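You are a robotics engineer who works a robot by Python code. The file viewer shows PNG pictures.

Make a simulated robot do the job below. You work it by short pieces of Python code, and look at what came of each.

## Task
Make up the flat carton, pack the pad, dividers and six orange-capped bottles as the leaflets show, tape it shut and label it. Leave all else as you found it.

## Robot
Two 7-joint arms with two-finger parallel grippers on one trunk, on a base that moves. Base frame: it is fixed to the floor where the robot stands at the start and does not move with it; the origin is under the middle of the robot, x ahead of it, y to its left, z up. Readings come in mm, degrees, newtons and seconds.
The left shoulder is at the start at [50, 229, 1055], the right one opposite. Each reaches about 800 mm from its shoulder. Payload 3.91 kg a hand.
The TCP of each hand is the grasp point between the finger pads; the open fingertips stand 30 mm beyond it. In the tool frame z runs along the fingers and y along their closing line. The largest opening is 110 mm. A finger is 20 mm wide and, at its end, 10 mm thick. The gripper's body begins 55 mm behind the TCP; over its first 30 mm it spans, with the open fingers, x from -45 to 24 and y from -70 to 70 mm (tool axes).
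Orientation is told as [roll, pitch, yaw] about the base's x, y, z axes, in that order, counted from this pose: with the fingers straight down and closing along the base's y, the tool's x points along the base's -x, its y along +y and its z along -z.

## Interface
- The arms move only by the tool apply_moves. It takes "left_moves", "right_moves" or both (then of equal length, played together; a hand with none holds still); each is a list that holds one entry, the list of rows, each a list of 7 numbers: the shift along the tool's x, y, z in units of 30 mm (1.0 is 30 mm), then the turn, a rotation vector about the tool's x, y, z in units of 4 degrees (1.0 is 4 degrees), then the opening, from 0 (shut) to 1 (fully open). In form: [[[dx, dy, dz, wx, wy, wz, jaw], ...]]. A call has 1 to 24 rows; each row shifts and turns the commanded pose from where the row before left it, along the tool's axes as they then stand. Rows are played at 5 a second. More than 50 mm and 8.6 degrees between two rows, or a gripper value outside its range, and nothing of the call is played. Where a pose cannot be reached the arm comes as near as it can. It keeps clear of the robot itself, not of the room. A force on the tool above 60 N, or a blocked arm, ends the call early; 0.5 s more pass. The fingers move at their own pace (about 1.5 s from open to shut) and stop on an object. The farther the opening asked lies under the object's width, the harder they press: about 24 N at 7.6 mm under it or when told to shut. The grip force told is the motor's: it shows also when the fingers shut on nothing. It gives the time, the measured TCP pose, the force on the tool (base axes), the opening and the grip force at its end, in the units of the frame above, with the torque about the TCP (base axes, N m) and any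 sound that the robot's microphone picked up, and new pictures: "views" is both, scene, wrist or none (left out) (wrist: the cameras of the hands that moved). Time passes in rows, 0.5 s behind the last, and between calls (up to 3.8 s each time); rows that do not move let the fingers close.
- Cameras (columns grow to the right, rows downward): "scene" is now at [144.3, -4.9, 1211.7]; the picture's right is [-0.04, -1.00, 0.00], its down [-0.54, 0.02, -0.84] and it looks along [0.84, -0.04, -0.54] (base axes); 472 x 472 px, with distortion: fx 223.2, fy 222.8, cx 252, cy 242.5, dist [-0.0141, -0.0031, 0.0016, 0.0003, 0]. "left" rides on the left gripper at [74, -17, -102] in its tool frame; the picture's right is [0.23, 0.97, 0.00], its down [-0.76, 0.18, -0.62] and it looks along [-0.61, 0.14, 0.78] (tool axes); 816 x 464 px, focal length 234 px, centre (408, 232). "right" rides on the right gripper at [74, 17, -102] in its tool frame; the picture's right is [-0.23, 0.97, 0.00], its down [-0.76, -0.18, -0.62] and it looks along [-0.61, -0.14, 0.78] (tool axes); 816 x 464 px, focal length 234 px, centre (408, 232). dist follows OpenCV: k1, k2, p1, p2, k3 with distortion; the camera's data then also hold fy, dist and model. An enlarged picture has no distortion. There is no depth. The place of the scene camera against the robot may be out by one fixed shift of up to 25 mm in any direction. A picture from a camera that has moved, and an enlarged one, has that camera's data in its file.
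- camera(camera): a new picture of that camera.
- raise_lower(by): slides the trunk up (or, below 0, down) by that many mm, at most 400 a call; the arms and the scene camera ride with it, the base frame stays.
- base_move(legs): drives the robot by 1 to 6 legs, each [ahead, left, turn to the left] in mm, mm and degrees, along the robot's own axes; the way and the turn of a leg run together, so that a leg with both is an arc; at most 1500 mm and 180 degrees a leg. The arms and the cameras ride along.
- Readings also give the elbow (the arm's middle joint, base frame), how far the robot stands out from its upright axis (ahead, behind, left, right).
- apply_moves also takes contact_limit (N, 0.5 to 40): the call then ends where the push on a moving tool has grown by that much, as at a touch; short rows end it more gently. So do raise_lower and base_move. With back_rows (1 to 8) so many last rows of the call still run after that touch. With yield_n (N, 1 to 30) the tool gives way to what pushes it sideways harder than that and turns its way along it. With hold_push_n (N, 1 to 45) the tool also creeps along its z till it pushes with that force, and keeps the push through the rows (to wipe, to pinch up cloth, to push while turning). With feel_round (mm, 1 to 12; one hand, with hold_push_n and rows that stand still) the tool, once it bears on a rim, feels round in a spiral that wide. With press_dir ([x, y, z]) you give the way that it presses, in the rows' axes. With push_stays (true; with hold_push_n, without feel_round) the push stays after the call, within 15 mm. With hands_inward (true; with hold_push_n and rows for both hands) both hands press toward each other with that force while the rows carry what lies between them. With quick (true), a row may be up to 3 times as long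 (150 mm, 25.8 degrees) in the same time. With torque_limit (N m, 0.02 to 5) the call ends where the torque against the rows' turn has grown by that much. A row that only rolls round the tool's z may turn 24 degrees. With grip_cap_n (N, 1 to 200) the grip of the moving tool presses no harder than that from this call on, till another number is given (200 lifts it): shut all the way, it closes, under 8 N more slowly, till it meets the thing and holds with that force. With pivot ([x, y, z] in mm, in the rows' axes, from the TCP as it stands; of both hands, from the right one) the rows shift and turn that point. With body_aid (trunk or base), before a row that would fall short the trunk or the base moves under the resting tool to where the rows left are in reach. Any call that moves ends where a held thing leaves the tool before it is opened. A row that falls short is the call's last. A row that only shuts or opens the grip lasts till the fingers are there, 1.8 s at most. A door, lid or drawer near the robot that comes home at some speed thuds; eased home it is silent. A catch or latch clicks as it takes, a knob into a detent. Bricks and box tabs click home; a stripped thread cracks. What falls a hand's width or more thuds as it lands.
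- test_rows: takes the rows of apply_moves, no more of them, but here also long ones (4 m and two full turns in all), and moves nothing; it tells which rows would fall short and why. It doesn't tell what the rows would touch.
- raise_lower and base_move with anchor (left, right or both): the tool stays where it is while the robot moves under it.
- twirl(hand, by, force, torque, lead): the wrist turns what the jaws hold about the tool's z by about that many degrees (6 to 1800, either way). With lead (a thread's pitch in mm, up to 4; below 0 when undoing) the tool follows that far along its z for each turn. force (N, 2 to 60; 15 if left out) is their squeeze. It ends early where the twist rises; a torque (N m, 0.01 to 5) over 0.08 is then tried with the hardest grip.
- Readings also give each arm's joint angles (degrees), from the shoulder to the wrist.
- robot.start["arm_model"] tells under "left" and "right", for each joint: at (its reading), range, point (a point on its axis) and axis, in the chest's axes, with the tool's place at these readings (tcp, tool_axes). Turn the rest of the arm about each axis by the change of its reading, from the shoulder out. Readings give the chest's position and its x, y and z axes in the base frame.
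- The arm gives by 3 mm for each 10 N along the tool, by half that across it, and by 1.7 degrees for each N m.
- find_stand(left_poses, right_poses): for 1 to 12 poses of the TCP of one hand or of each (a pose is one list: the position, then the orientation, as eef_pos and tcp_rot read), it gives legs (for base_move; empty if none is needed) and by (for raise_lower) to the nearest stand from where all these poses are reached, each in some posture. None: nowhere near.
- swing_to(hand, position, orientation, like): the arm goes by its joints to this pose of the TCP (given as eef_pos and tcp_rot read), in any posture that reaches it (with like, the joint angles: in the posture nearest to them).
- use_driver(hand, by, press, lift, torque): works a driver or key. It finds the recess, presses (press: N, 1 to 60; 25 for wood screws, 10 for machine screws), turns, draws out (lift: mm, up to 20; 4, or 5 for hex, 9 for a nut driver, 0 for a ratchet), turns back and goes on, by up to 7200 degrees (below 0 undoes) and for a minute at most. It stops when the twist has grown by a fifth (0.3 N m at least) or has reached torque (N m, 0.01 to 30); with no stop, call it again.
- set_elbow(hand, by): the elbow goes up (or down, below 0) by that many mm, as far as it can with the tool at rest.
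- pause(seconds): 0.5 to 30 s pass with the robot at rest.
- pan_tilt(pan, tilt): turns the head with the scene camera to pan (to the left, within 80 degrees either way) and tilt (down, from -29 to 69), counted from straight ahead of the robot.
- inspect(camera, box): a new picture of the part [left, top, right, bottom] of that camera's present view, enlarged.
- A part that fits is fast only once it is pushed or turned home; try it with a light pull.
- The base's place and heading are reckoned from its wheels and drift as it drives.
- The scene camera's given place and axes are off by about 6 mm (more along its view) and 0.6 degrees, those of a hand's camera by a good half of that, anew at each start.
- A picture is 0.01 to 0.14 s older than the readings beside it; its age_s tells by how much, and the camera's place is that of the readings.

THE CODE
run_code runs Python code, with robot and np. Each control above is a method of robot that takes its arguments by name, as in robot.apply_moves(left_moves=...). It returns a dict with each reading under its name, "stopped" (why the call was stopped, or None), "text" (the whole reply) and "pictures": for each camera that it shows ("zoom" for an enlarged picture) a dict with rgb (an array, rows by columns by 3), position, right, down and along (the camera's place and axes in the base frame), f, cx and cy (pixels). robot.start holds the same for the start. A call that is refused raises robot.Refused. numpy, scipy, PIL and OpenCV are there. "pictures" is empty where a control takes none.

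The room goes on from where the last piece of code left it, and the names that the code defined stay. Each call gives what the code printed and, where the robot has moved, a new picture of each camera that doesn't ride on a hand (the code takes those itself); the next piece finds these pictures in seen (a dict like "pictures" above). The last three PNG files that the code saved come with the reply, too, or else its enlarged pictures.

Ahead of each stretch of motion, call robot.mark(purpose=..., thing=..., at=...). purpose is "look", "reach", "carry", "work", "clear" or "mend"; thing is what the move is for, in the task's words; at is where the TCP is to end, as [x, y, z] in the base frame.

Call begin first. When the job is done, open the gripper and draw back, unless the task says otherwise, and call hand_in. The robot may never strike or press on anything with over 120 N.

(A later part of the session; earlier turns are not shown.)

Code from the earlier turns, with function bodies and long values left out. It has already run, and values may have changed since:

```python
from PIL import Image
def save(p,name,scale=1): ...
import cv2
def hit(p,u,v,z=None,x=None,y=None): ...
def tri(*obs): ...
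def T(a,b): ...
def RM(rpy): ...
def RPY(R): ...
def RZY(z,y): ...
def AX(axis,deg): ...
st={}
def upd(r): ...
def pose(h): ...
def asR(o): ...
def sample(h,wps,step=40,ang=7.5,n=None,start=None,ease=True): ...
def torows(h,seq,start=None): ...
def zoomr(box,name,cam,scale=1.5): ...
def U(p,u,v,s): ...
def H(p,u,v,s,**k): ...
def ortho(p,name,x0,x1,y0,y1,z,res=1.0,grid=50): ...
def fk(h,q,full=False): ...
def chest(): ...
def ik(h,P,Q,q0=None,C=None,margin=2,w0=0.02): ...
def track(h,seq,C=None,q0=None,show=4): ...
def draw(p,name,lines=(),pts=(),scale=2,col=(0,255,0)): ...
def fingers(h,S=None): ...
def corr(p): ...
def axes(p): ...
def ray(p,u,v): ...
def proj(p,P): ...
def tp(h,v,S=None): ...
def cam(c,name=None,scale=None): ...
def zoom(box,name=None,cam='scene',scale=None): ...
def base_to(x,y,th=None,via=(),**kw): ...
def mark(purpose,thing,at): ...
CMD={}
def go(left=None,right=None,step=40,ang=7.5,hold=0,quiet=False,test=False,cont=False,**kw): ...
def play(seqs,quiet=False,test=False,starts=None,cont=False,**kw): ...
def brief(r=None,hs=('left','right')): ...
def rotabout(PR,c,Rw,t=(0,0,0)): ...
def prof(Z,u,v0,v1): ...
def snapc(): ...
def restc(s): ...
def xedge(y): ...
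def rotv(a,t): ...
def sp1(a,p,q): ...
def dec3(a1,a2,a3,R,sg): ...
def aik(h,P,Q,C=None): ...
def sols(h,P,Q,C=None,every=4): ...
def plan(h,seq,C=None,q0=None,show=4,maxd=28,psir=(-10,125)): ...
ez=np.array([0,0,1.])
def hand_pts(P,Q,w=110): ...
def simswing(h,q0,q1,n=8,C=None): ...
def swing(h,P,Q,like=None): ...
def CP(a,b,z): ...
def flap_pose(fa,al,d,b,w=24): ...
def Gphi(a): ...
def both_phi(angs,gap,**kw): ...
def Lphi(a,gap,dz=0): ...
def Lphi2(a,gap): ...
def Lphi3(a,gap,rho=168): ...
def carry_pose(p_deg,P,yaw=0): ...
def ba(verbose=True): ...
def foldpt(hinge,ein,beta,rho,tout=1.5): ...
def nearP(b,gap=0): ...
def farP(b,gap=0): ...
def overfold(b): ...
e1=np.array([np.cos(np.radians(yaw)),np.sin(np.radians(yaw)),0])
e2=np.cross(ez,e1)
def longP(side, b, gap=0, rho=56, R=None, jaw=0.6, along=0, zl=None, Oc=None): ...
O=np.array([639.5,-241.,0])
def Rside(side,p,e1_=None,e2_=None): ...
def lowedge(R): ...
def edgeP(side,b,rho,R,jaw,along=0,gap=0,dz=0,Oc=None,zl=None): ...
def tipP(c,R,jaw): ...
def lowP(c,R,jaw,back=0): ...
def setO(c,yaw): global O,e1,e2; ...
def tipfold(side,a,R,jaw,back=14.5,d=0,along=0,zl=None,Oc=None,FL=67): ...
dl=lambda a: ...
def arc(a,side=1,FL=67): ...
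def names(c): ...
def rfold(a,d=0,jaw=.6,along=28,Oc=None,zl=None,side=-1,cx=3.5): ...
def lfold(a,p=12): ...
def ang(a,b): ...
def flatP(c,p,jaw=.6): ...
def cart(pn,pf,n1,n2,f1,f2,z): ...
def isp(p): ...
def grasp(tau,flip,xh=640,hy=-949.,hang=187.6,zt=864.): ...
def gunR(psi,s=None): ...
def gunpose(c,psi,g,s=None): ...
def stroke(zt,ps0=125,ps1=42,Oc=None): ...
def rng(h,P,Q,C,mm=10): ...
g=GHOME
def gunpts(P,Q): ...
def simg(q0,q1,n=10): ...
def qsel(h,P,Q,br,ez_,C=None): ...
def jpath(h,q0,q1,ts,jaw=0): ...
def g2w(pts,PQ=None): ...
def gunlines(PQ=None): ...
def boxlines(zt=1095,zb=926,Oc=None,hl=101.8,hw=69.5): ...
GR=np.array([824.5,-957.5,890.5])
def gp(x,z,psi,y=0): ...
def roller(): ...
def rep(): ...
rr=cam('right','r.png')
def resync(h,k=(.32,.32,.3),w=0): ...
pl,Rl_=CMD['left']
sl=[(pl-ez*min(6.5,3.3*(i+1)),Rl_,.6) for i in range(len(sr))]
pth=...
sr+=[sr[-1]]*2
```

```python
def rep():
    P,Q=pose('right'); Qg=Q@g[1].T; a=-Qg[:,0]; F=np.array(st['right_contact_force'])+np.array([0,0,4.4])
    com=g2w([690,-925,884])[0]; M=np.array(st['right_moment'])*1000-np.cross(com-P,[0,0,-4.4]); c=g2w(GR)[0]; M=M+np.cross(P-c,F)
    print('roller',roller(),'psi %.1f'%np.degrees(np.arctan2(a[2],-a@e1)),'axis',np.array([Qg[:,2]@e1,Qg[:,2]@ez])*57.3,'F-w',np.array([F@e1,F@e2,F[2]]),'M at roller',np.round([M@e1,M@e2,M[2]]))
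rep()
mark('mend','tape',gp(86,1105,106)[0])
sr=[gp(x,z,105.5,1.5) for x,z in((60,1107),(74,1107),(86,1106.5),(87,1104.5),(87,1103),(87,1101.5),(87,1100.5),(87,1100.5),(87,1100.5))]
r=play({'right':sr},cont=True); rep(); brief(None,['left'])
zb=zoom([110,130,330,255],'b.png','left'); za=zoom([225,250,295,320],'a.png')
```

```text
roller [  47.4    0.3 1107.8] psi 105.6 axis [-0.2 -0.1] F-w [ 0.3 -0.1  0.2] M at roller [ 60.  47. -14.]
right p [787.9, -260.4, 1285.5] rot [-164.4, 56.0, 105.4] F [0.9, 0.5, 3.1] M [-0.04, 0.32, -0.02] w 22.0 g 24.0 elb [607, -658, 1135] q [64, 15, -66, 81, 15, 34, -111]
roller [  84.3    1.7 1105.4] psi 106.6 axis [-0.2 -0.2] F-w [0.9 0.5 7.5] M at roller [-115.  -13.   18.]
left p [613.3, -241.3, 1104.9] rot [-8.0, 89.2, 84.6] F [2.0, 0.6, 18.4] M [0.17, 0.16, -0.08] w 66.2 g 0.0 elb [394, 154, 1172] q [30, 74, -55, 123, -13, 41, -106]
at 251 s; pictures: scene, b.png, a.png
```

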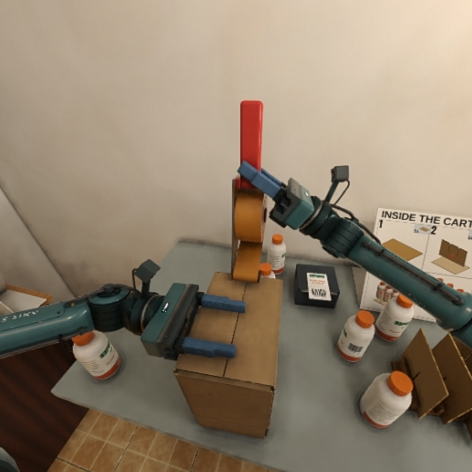

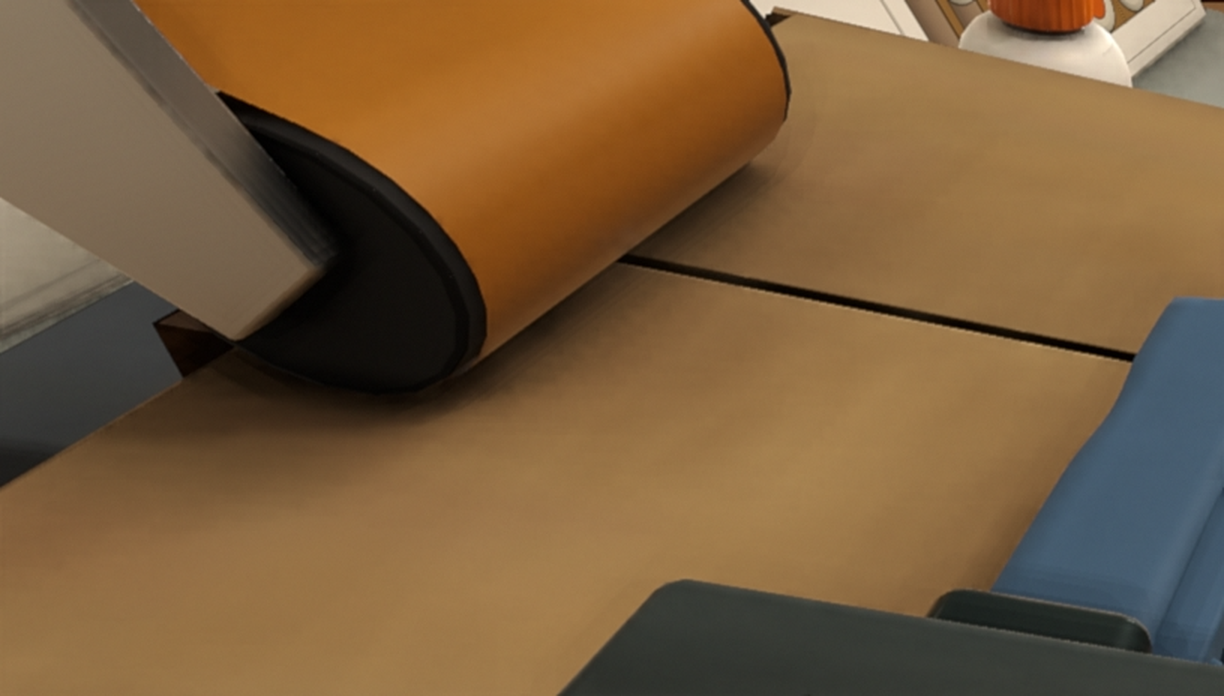

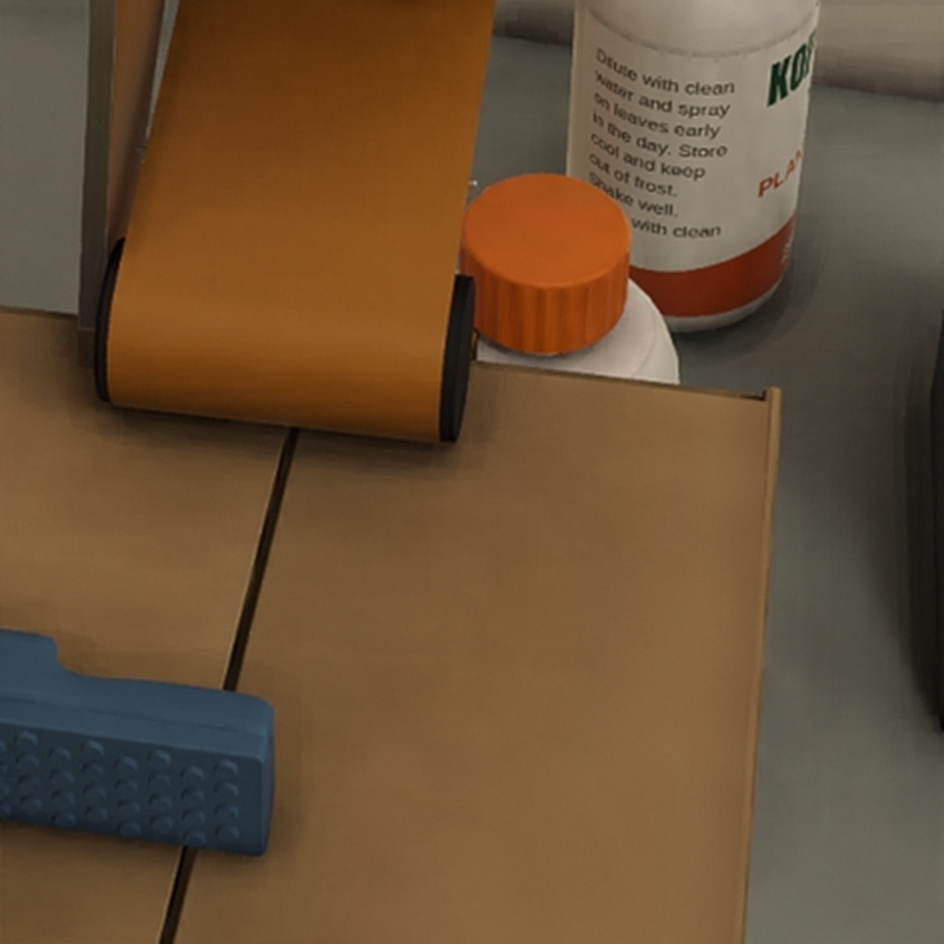

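```python
def gp(x,z,psi,y=0,roll=0):
    c=O+e1*x+e2*y+ez*z; P=gunpose(c,psi,g); p,R=rotabout(P[:2],c,AX(e1,roll)); return (p,R,0.)
mark('work','tape',gp(-113,1050,42)[0])
sr=[gp(x,z,ps,1,-.7) for x,z,ps in((87,1099.5,105.5),(80,1099.3,105),(72,1099.3,104.5),(64,1099.3,104),(56,1099.3,103.5),(50,1099.3,103),(50,1099.3,103),(50,1099.3,103))]
r=play({'right':sr},cont=True); rep(); brief(None,['left'])
zb=zoom([110,130,330,255],'b.png','left'); za=zoom([225,250,295,320],'a.png')
```

```text
> heard: rip
right p [741.9, -261.6, 1288.8] rot [-168.8, 57.0, 101.8] F [1.7, 0.3, 3.9] M [0.08, 0.28, -0.06] w 22.0 g 23.7 elb [598, -679, 1118] q [61, 18, -65, 92, 15, 28, -116]
roller [  46.5    0.8 1106. ] psi 104.0 axis [-0.2  0.3] F-w [1.7 0.2 8.3] M at roller [ 48.  94. -33.]
left p [613.2, -241.3, 1105.0] rot [-8.2, 89.2, 84.3] F [1.7, 1.1, 18.3] M [0.16, 0.19, -0.08] w 66.2 g 0.1 elb [394, 154, 1172] q [30, 74, -55, 123, -13, 41, -106]
at 253 s; pictures: scene, b.png, a.png
```

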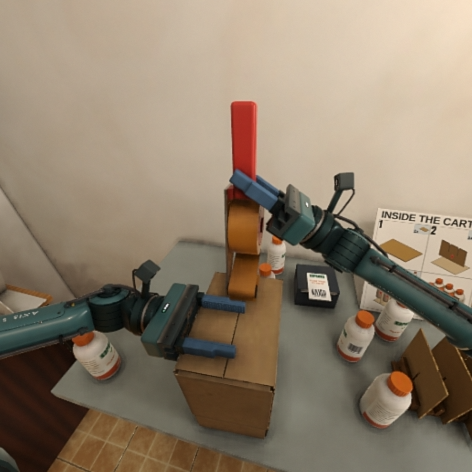

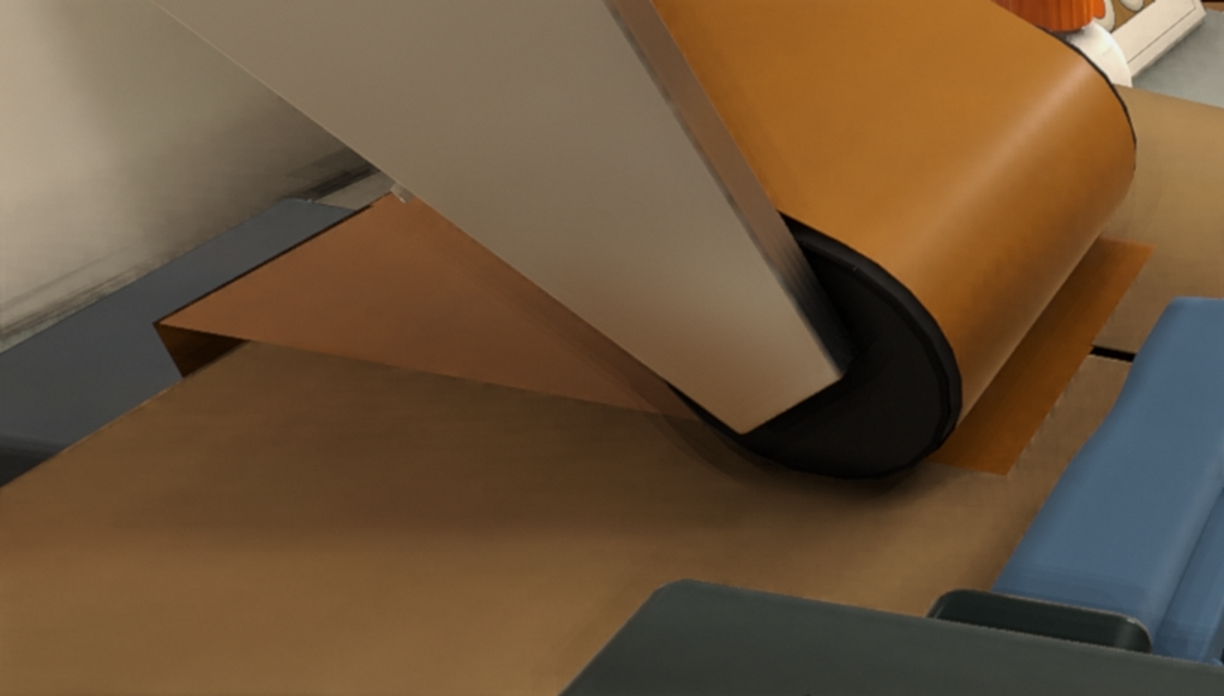

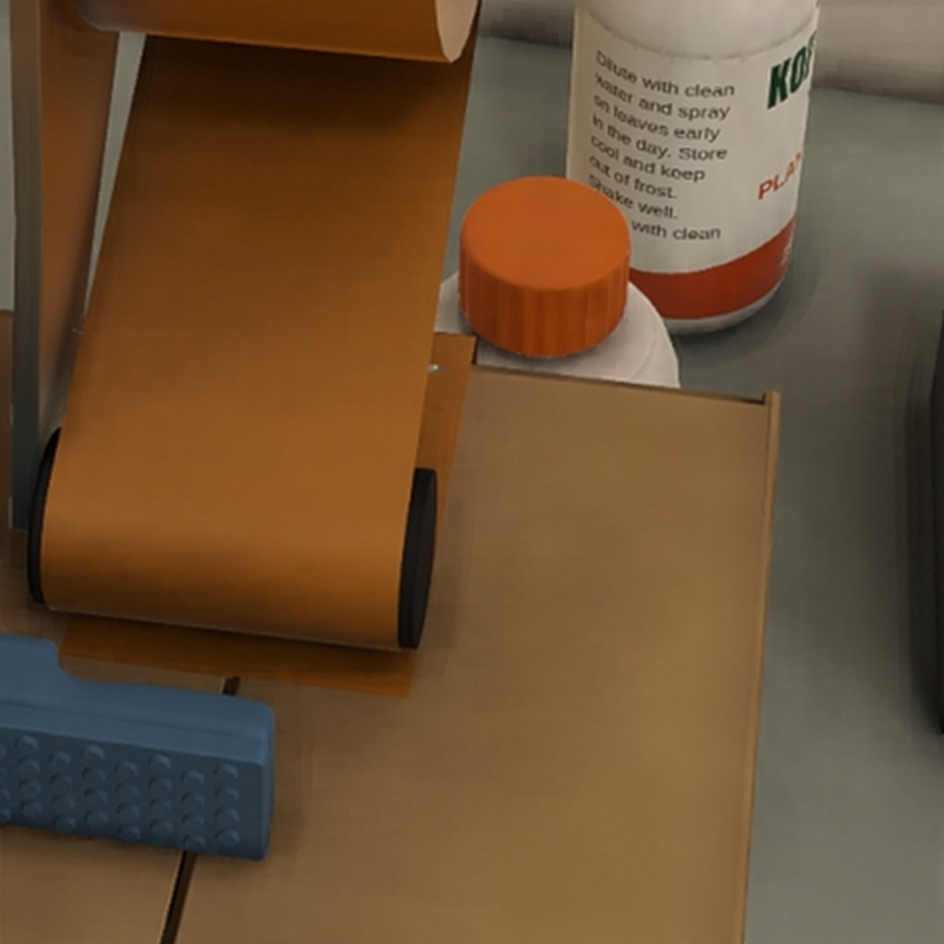

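```python
pl,Rl_=CMD['left']; pm,Rm=pose('left'); tipm=tp('left',(-10,0,30)); print(tipm,(tipm-O)@e1,(tipm-O)@e2)
al=(tipm-O)@e1
def lhold(y,z,p,al=al,jaw=.6): return flatP(O+e1*al+e2*y+ez*z,p,jaw)
off=(pl+Rl_@np.array([-10,0,30]))-tipm; print(off)
sl=[lhold(-11,1097,2),lhold(-6,1101,4),lhold(18,1102,7),lhold(40,1101,10),lhold(43,1096,10),lhold(43,1092,10),lhold(43,1090,10)]
sr=[gp(50,1099.3,103,1,-.7)]*len(sl)+[gp(x,1099,ps,1,-.7) for x,ps in((40,101),(28,98),(14,95),(0,92),(0,92),(0,92))]
sl+=[sl[-1]]*(len(sr)-len(sl))
r=play({'right':sr,'left':sl},cont=True); rep(); print(tp('left',(-10,0,30))-O)
zb=zoom([110,90,510,318],'b.png','left'); za=zoom([170,255,310,395],'a.png')
```

```text
[ 614.5 -271.1 1094.6] -26.711969576652354 -11.675587947187049
[-0.   0.3 -5.4]
  > heard: rip
right p [656.3, -265.4, 1295.2] rot [170.1, 56.9, 84.2] F [0.0, 1.3, 6.2] M [0.18, 0.08, -0.06] w 22.0 g 23.6 elb [579, -694, 1101] q [56, 21, -64, 108, 10, 23, -125]
left p [610.6, -188.9, 1110.4] rot [-0.3, 80.5, 92.1] F [0.1, 0.3, 8.3] M [-0.25, 0.05, 0.0] w 66.5 g 0.0 elb [368, 167, 1224] q [33, 84, -54, 122, -16, 48, -102]
roller [  -1.8    1.3 1105.3] psi 92.6 axis [-0.1  0.1] F-w [ 0.1  1.3 10.6] M at roller [ -90. -193.  -37.]
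[ -28.9   41.5 1095.6]
at 256 s; pictures: scene, b.png, a.png
```

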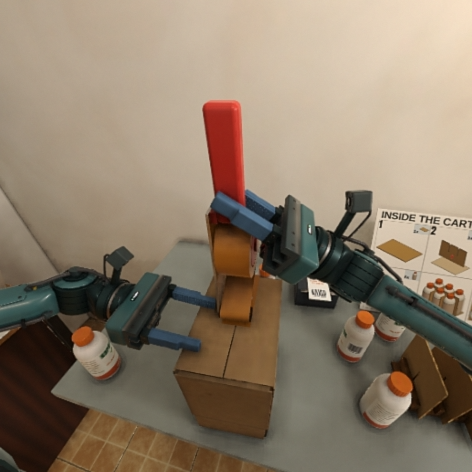

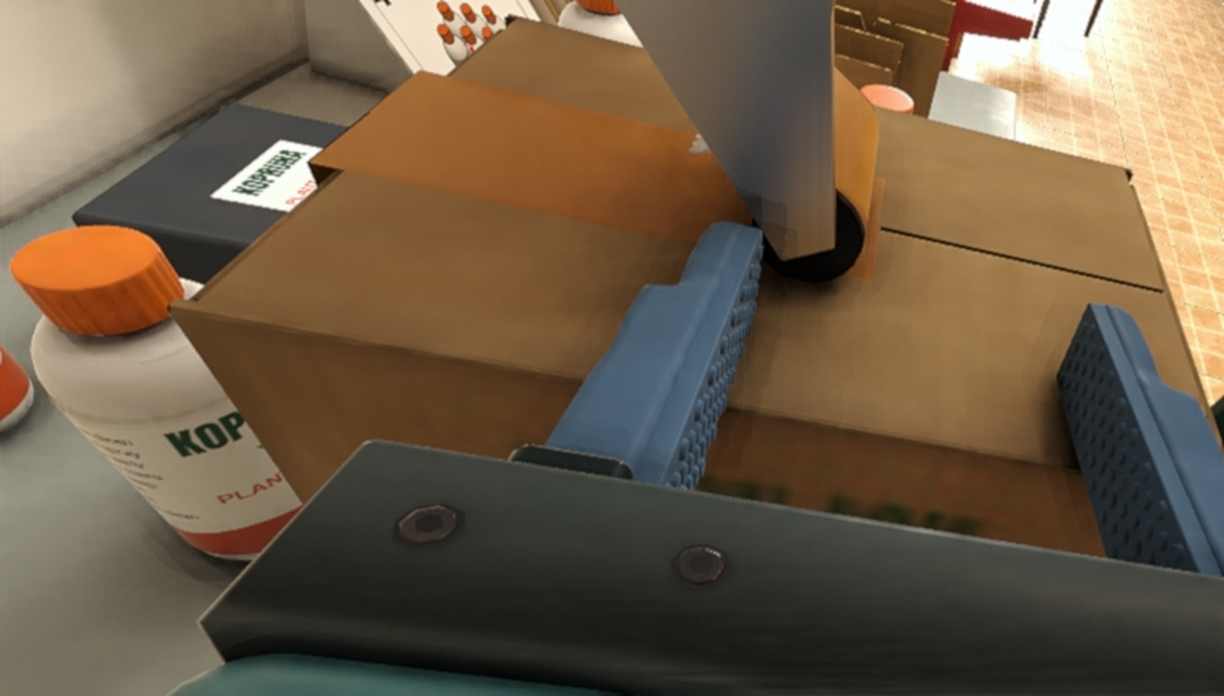

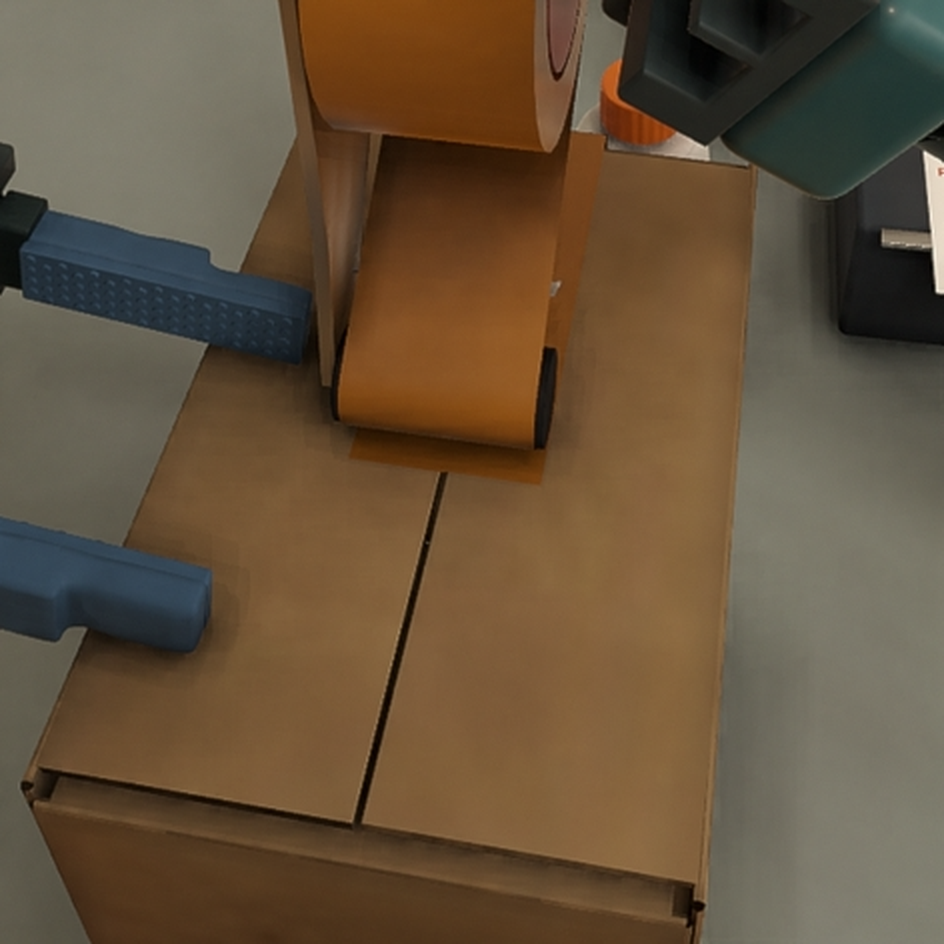

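```python
for x,z,ps in((0,1106,92),(-100,1106,55),(-114,1050,44),(-116,1050,70)): print(ps,rng('right',*gp(x,z,ps)[:2],[115,-300,1258,0]))
r=base_to(115,-300,0,anchor='both'); rep()
for h in CMD: CMD[h]=pose(h)
r=upd(robot.pause(seconds=0.5)); brief(r); rep()
s=cam('scene','s.png')
```

```text
92 wr [ 674. -426. 1194.] | br0 z1069..1314 q5 -68..71 q6 75..76 q7 -72..-139 | br1 z1069..1093 q5 111..150 q6 -75..-57 q7 107..90 | br1 z1199..1314 q5 -151..-108 q6 -57..-76 q7 58..40
55 wr [ 516. -433. 1192.] | br0 z984..1196 q5 -68..19 q6 83..48 q7 -88..-160 | br1 z984..1062 q5 111..153 q6 -83..-50 q7 91..59 | br1 z1230..1355 q5 -150..-122 q6 -51..-70 q7 11..-10
44 wr [ 487. -434. 1128.] | br0 z962..1116 q5 -71..-6 q6 95..50 q7 -105..-159 | br0 z1273..1316 q5 38..48 q6 59..66 q7 160..152 | br1 z962..1045 q5 108..150 q6 -95..-55 q7 74..41 | br1 z1227..1316 q5 -153..-131 q6 -54..-66 q7 -9..-27
70 wr [ 524. -433. 1141.] | br0 z974..1188 q5 -69..30 q6 82..51 q7 -83..-161 | br1 z974..1024 q5 110..149 q6 -82..-51 q7 96..69 | br1 z1172..1321 q5 -153..-117 q6 -50..-73 q7 22..-3
  > heard: rip
left p [612.7, -186.9, 1109.7] rot [-0.3, 80.4, 92.4] F [-1.1, -0.7, 6.9] M [-0.17, 0.05, 0.01] w 66.5 g 0.0 elb [352, 155, 1141] q [55, 49, -60, 90, -35, 53, -81]
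right p [657.7, -262.8, 1294.2] rot [171.1, 57.4, 85.2] F [-0.9, -0.6, 3.4] M [0.02, 0.4, 0.05] w 22.0 g 24.3 elb [449, -618, 1161] q [69, 21, -66, 70, 10, 54, -111]
base [117.8, -295.9, -0.0] chest [115.7, -296.3, 1257.6]
roller [  -2.4    2.4 1104.4] psi 93.2 axis [0.1 0.5] F-w [-0.9 -0.6  7.8] M at roller [152. -17.  32.]
left p [613.1, -187.8, 1108.6] rot [-0.1, 80.6, 92.6] F [0.7, 0.0, 0.8] M [-0.05, 0.02, 0.03] w 66.5 g 0.1 elb [352, 155, 1141] q [54, 49, -60, 90, -35, 53, -81]
right p [658.5, -263.3, 1295.5] rot [171.6, 57.5, 85.6] F [-1.6, 0.0, 0.2] M [0.0, 0.19, -0.03] w 22.0 g 23.7 elb [449, -618, 1161] q [69, 21, -66, 71, 10, 53, -110]
roller [  -2.5    1.6 1105.8] psi 93.5 axis [0.1 0.6] F-w [-1.6  0.1  4.6] M at roller [  28. -296.  -40.]
at 261 s; pictures: scene, s.png
```

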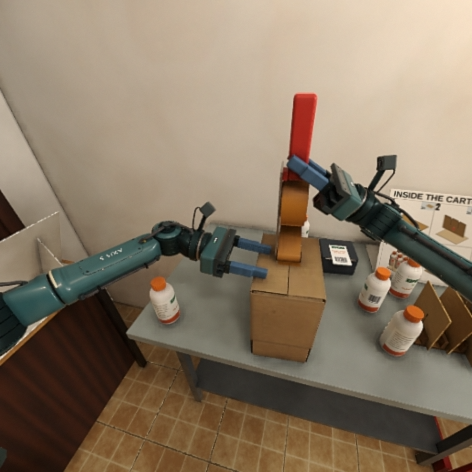

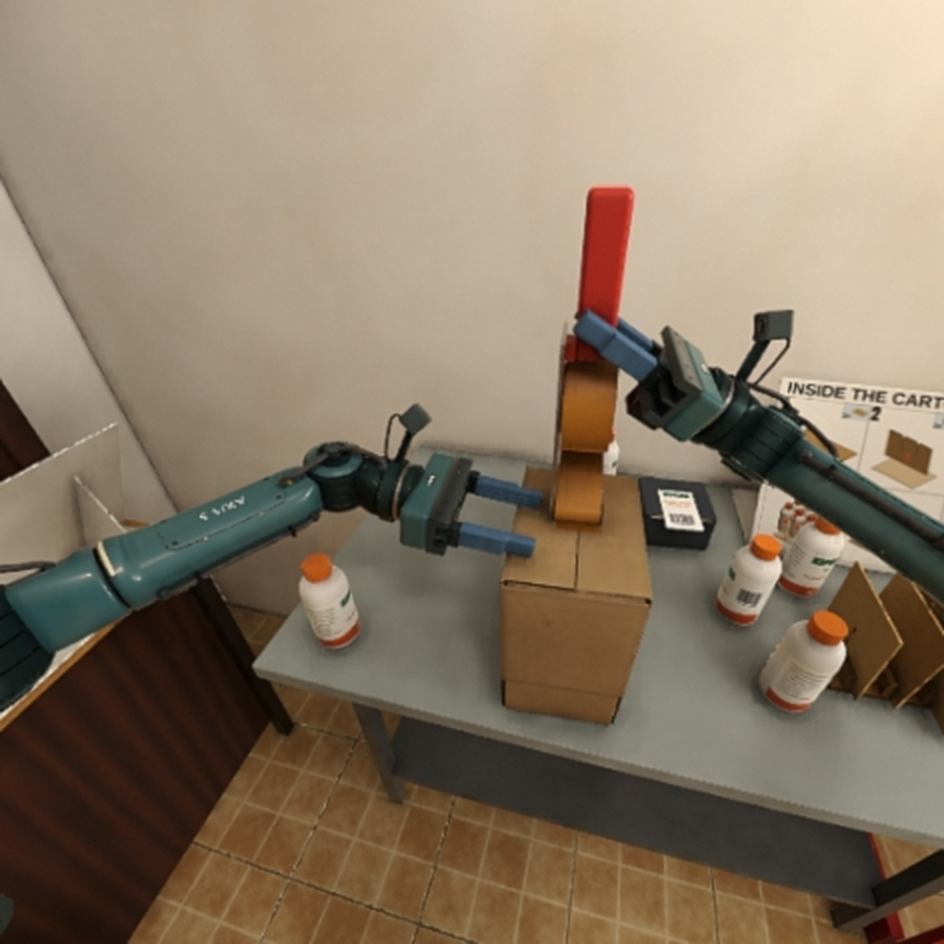

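```python
za=zoom([240,225,340,325],'a.png'); draw(za,'b.png',boxlines()+gunlines()[:2],scale=2)
```

```text
at 261 s; pictures: a.png, b.png
```

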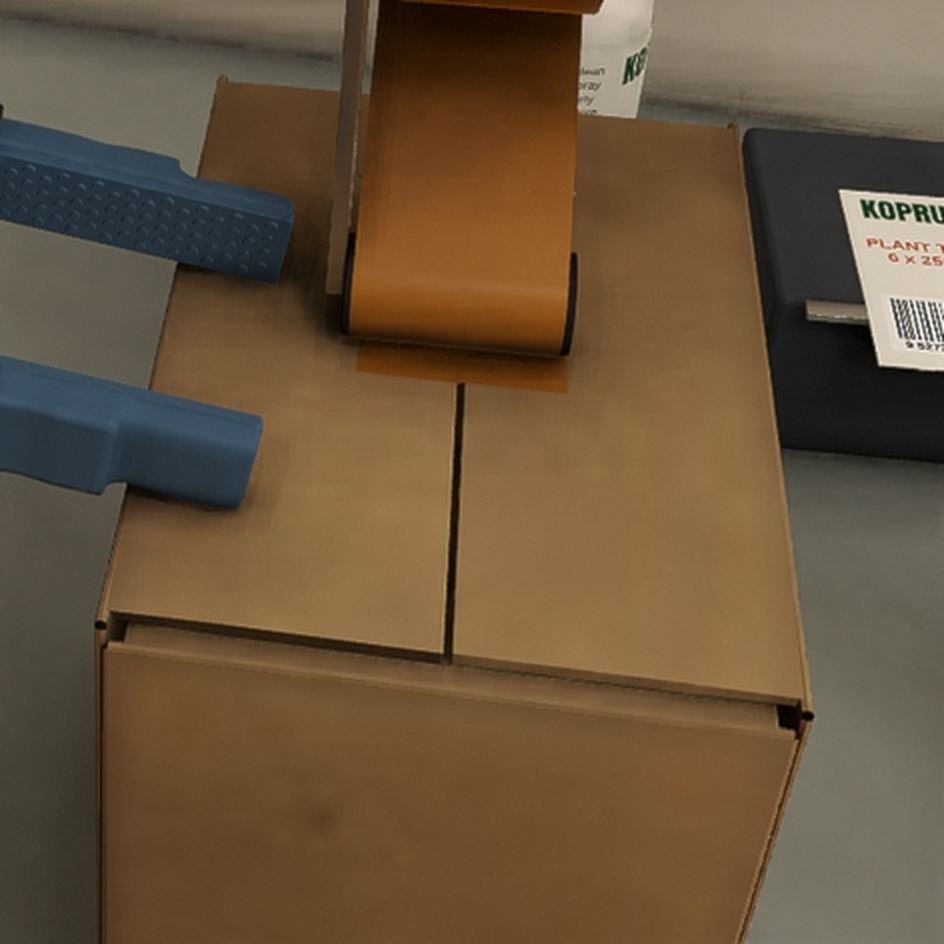

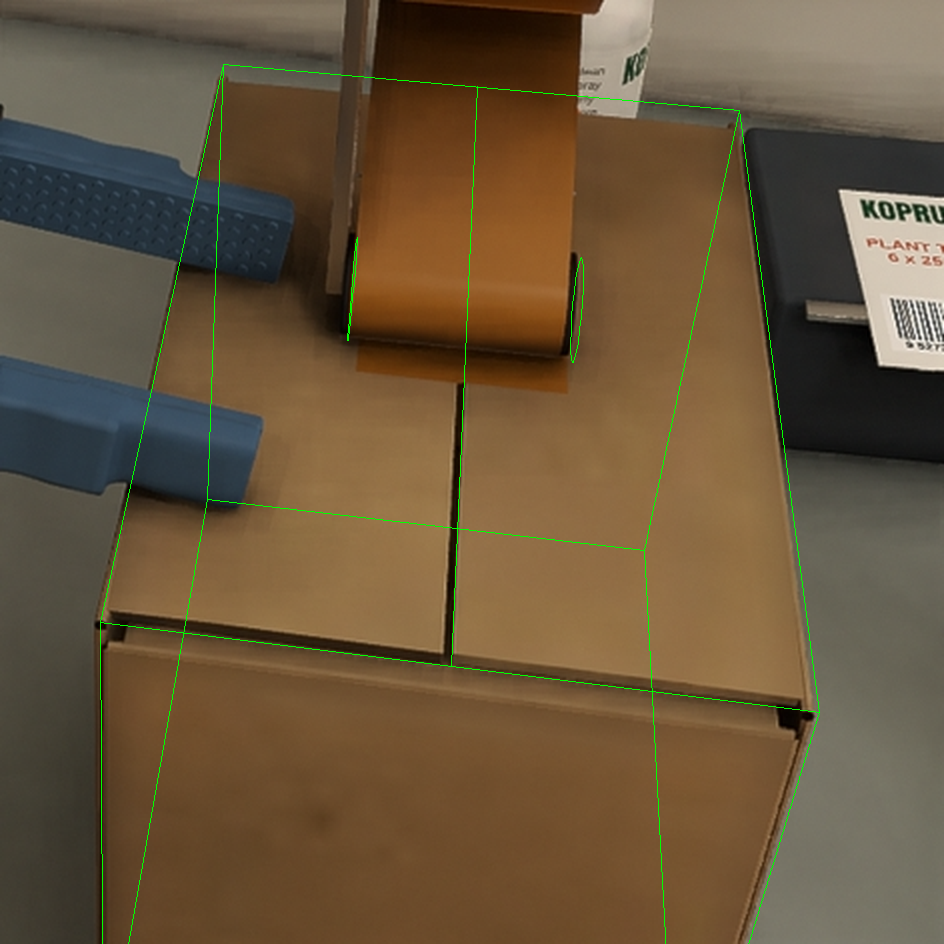

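```python
CMD['right']=gp(-2.4,1104.4,93.2,2.4,-.7)[:2]
pm,Rm=pose('left'); CMD['left']=(pm-ez*.3,Rm); pl,Rl_=CMD['left']
pth=[(-2.4,1103,93),(-4,1102.3,92),(-18,1102.3,87),(-32,1102.2,81),(-46,1102,75),(-60,1101.5,69),(-72,1101,63.5),(-82,1100.7,59),(-90,1100.7,55),(-97,1101.2,52),(-102.5,1100.3,49.5),(-106.5,1096,47),(-108,1089,45),(-108,1081,44),(-108,1072,44),(-108,1062,44),(-108,1053,44),(-108,1048,44),(-108,1048,44),(-108,1048,44)]
sr=[gp(x,z,ps,1,-.4) for x,z,ps in pth]
sl=[(pl-ez*min(7.5,3.8*(i+1)),Rl_,.6) for i in range(len(sr))]
_=play({'right':sr,'left':sl},cont=True,test=True)
r=play({'right':sr[:9],'left':sl[:9]},cont=True); rep()
```

```text
every row is in reach
  > heard: rip, rip
right p [448.8, -273.5, 1266.1] rot [119.5, 37.5, 45.4] F [0.3, -0.5, 0.0] M [0.0, -0.22, -0.07] w 22.0 g 23.7 elb [389, -689, 1116] q [56, 35, -62, 111, -6, 48, -138]
left p [612.9, -187.8, 1108.5] rot [-0.9, 81.5, 91.9] F [-0.2, 0.4, 13.2] M [-0.41, 0.15, -0.01] w 66.5 g 0.2 elb [348, 153, 1136] q [54, 49, -60, 90, -35, 54, -82]
roller [ -88.1    2.2 1106.4] psi 54.3 axis [-0.1  0. ] F-w [ 0.3 -0.5  4.4] M at roller [102.  54. -14.]
at 263 s; pictures: scene
```

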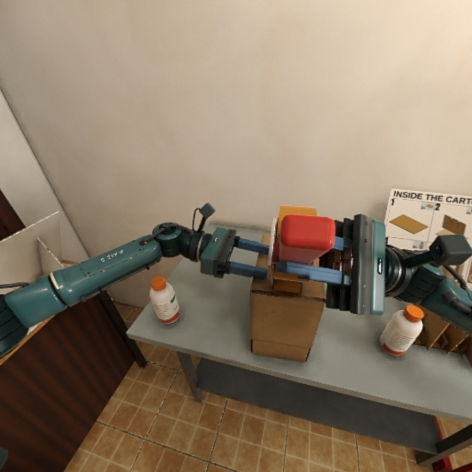

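```python
zb=zoom([160,80,620,340],'b.png','left')
```

```text
at 263 s; pictures: b.png
```

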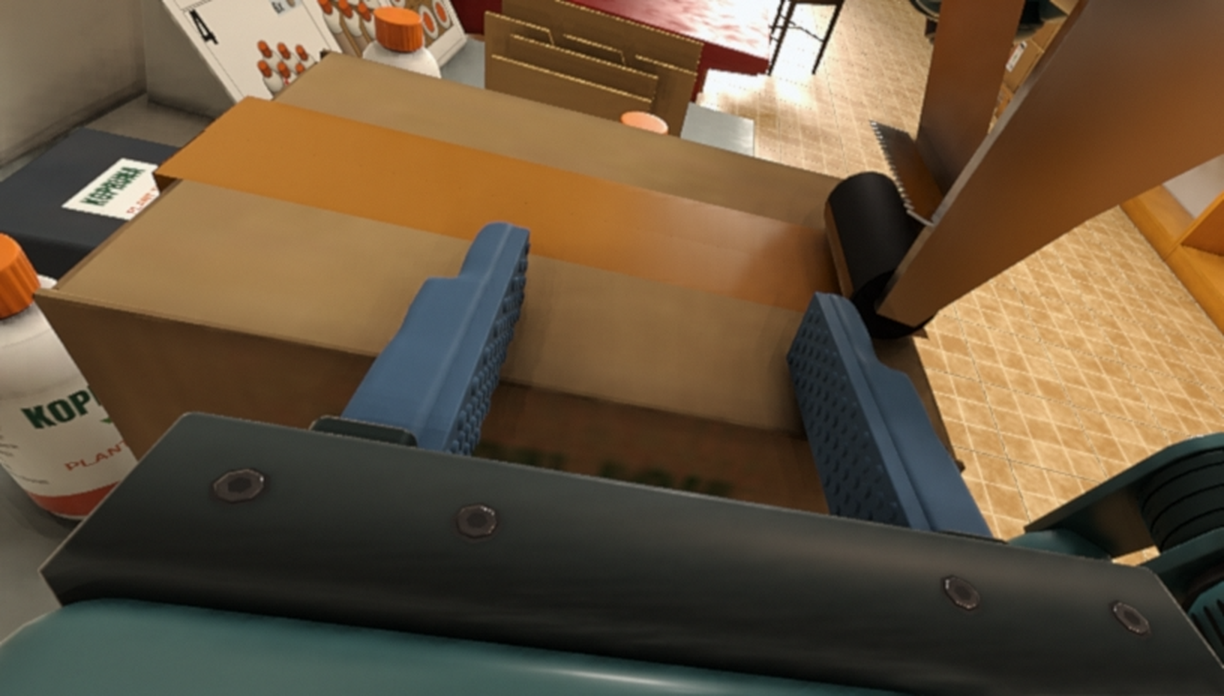

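```python
pth=[(-96,1100,52),(-102,1099,49.5),(-106,1095,47),(-108,1088,45),(-108,1080,44),(-108,1071,44),(-108,1062,44),(-108,1053,44),(-108,1048,44),(-108,1048,44),(-108,1048,44)]
sr=[gp(x,z,ps,.5,-.4) for x,z,ps in pth]
r=play({'right':sr},cont=True); rep(); brief(None,['left'])
za=zoom([230,230,370,370],'a.png'); zb=zoom([400,100,816,340],'b.png','left')
```

```text
right p [402.5, -278.1, 1185.9] rot [111.5, 30.2, 41.1] F [-0.5, 0.2, -4.5] M [-0.06, 0.29, 0.0] w 22.9 g 24.5 elb [362, -704, 1095] q [48, 38, -67, 115, -14, 52, -152]
roller [-108.8   -0.8 1046.4] psi 44.4 axis [0.  0.3] F-w [-0.5  0.2 -0.1] M at roller [ -8. -39. -33.]
left p [613.3, -187.8, 1108.5] rot [-0.8, 81.5, 91.9] F [-0.4, -0.2, 13.6] M [-0.35, 0.1, 0.0] w 66.5 g 0.0 elb [348, 153, 1136] q [54, 49, -60, 90, -35, 54, -82]
at 265 s; pictures: scene, a.png, b.png
```

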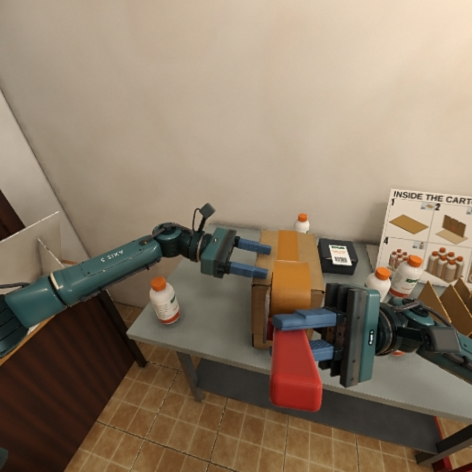

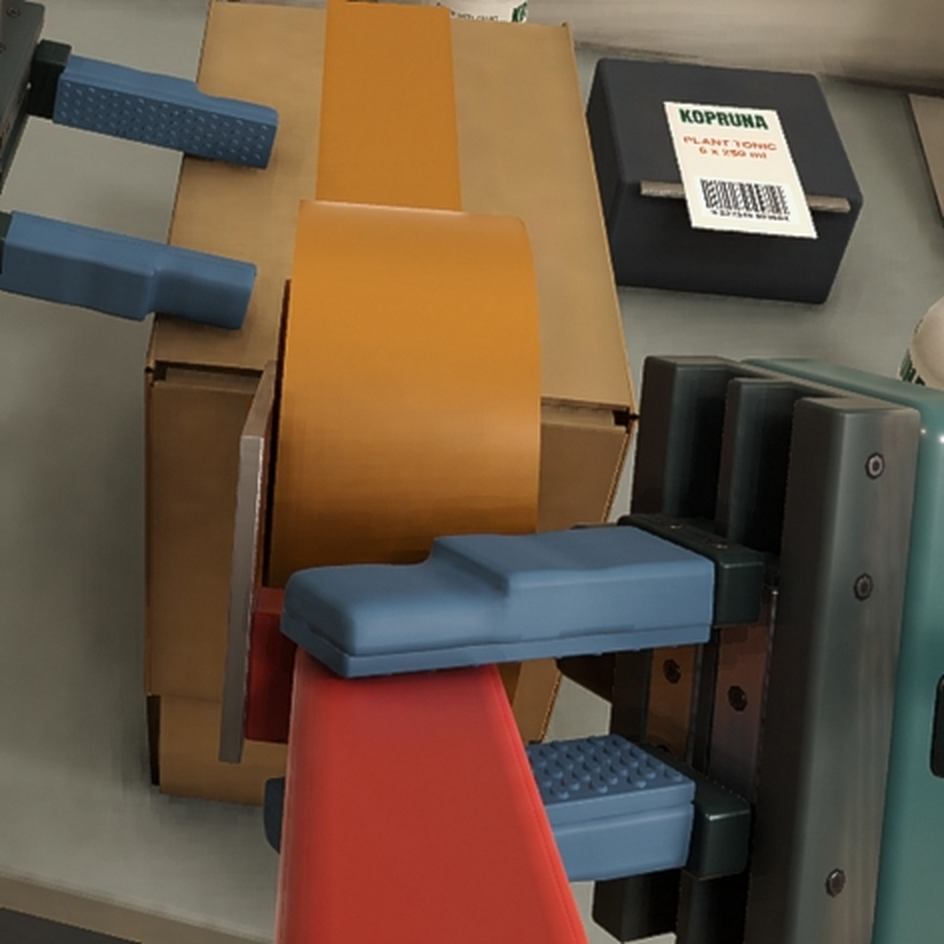

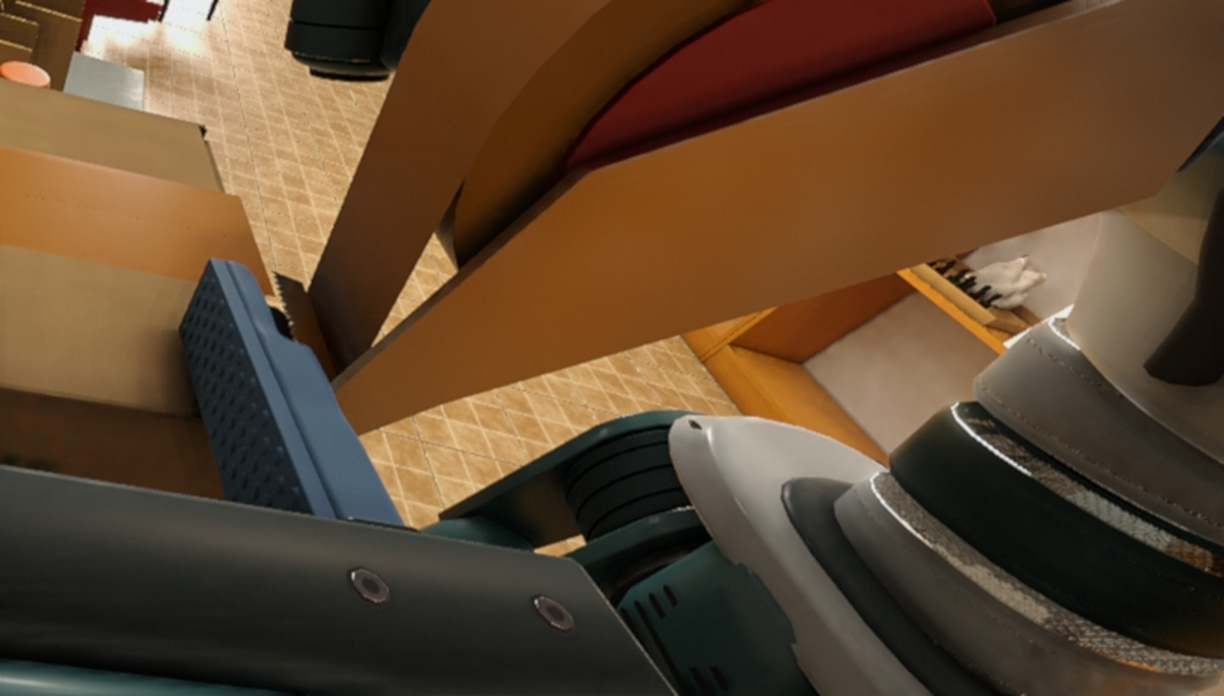

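```python
zb=zoom([440,140,580,260],'b.png','left'); draw(zb,'b.png',gunlines()+boxlines()[:1]+boxlines()[4:6],scale=1.5)
draw(za,'a.png',gunlines()[:5],scale=2)
rr2=cam('right','r.png'); d=cv2.absdiff(rr2['rgb'],rr['rgb']); 
im=np.concatenate([rr['rgb'][:300,300:520],rr2['rgb'][:300,300:520]],1); Image.fromarray(im).resize((1320,900),Image.LANCZOS).save('r.png')
```

```text
at 265 s; pictures: b.png, a.png, r.png
```

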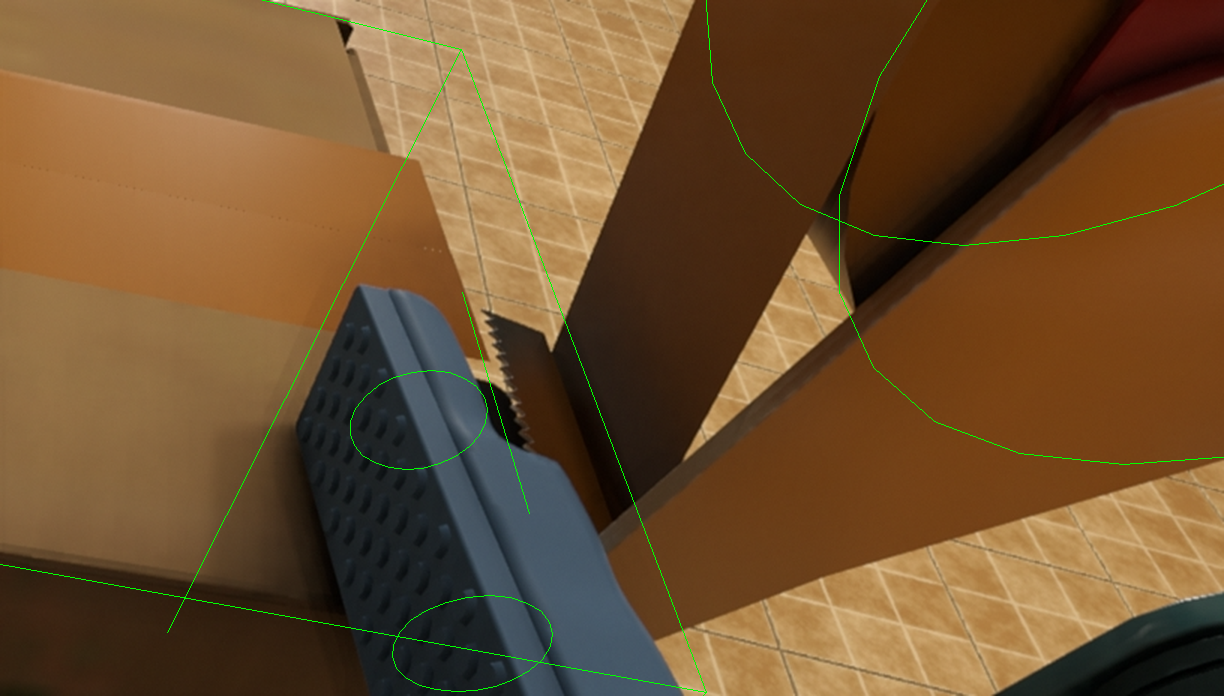

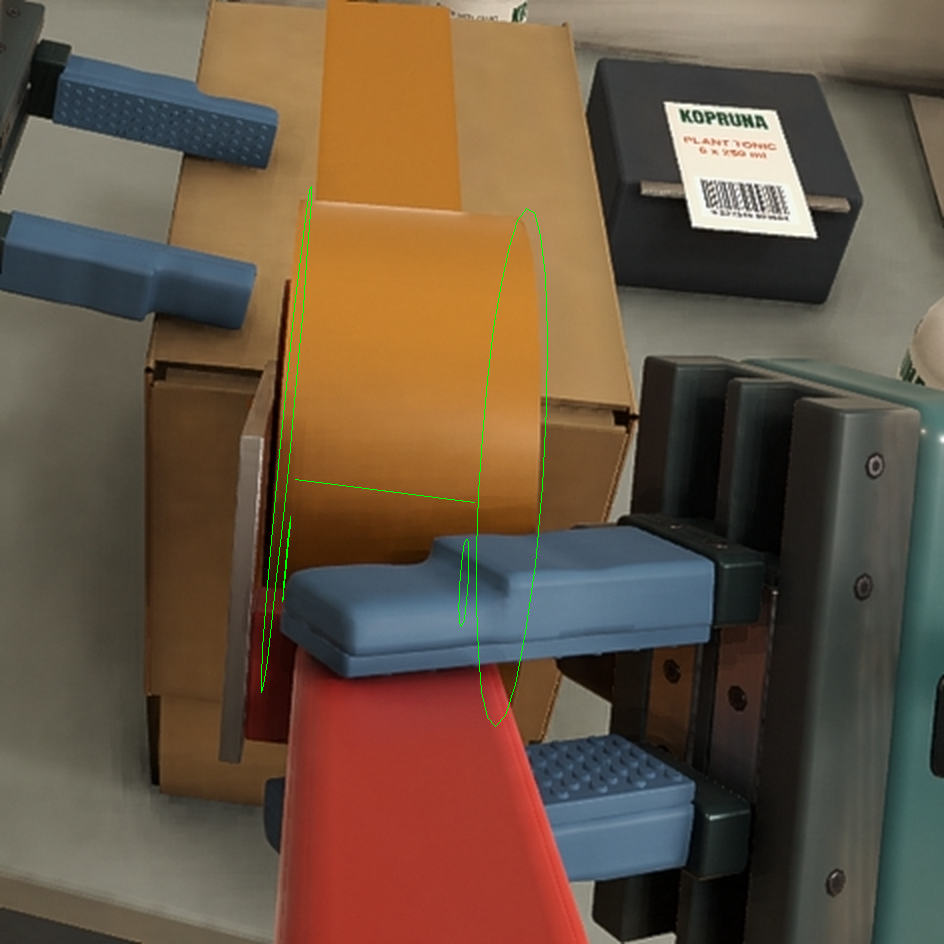

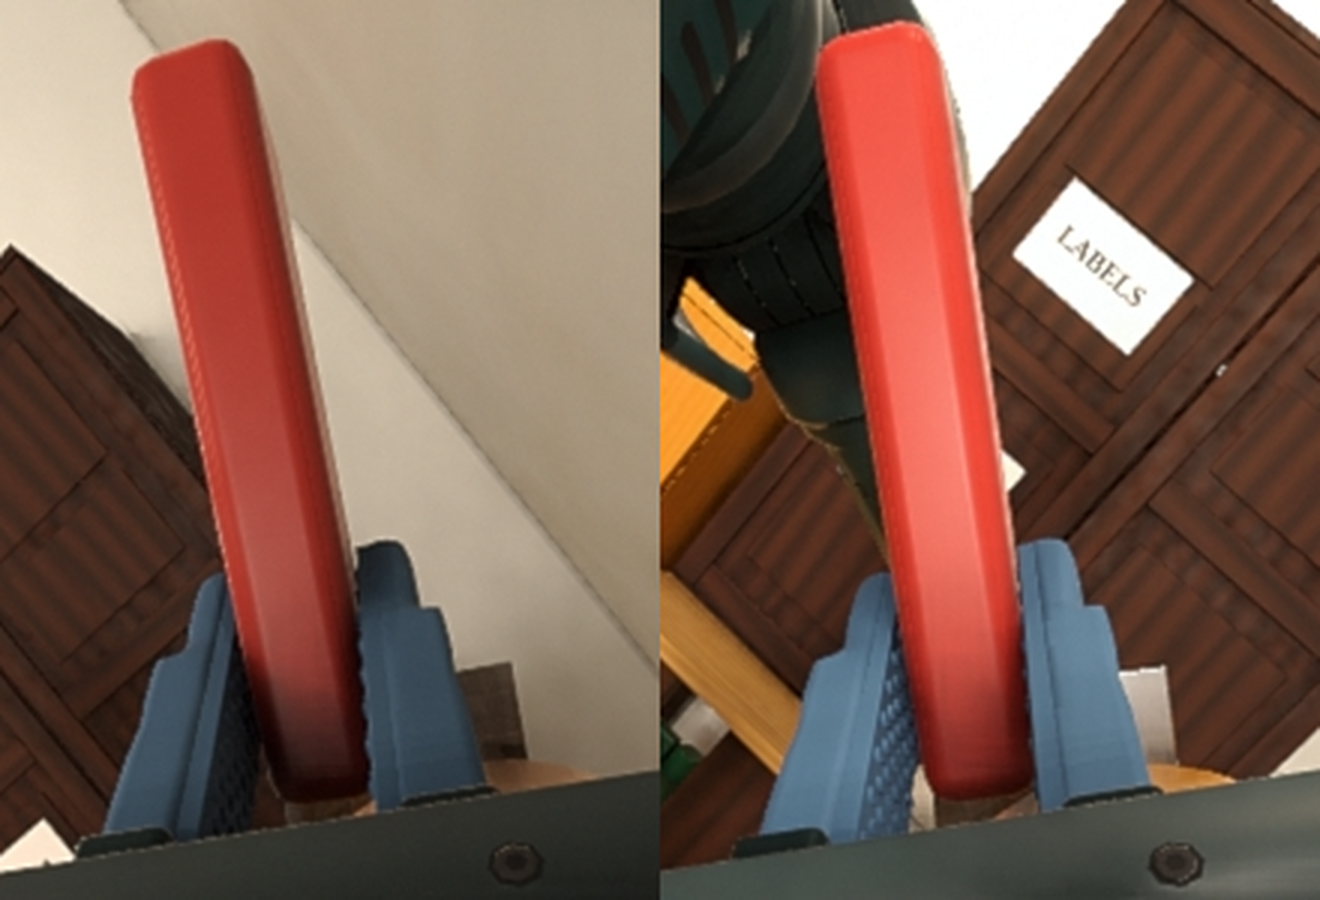

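```python
za=zoom([230,220,370,360],'a.png'); draw(za,'a.png',boxlines(),scale=2)
l=cam('left','l.png'); draw(l,'l.png',boxlines()[:1],scale=1.5)
```

```text
at 265 s; pictures: a.png, l.png
```

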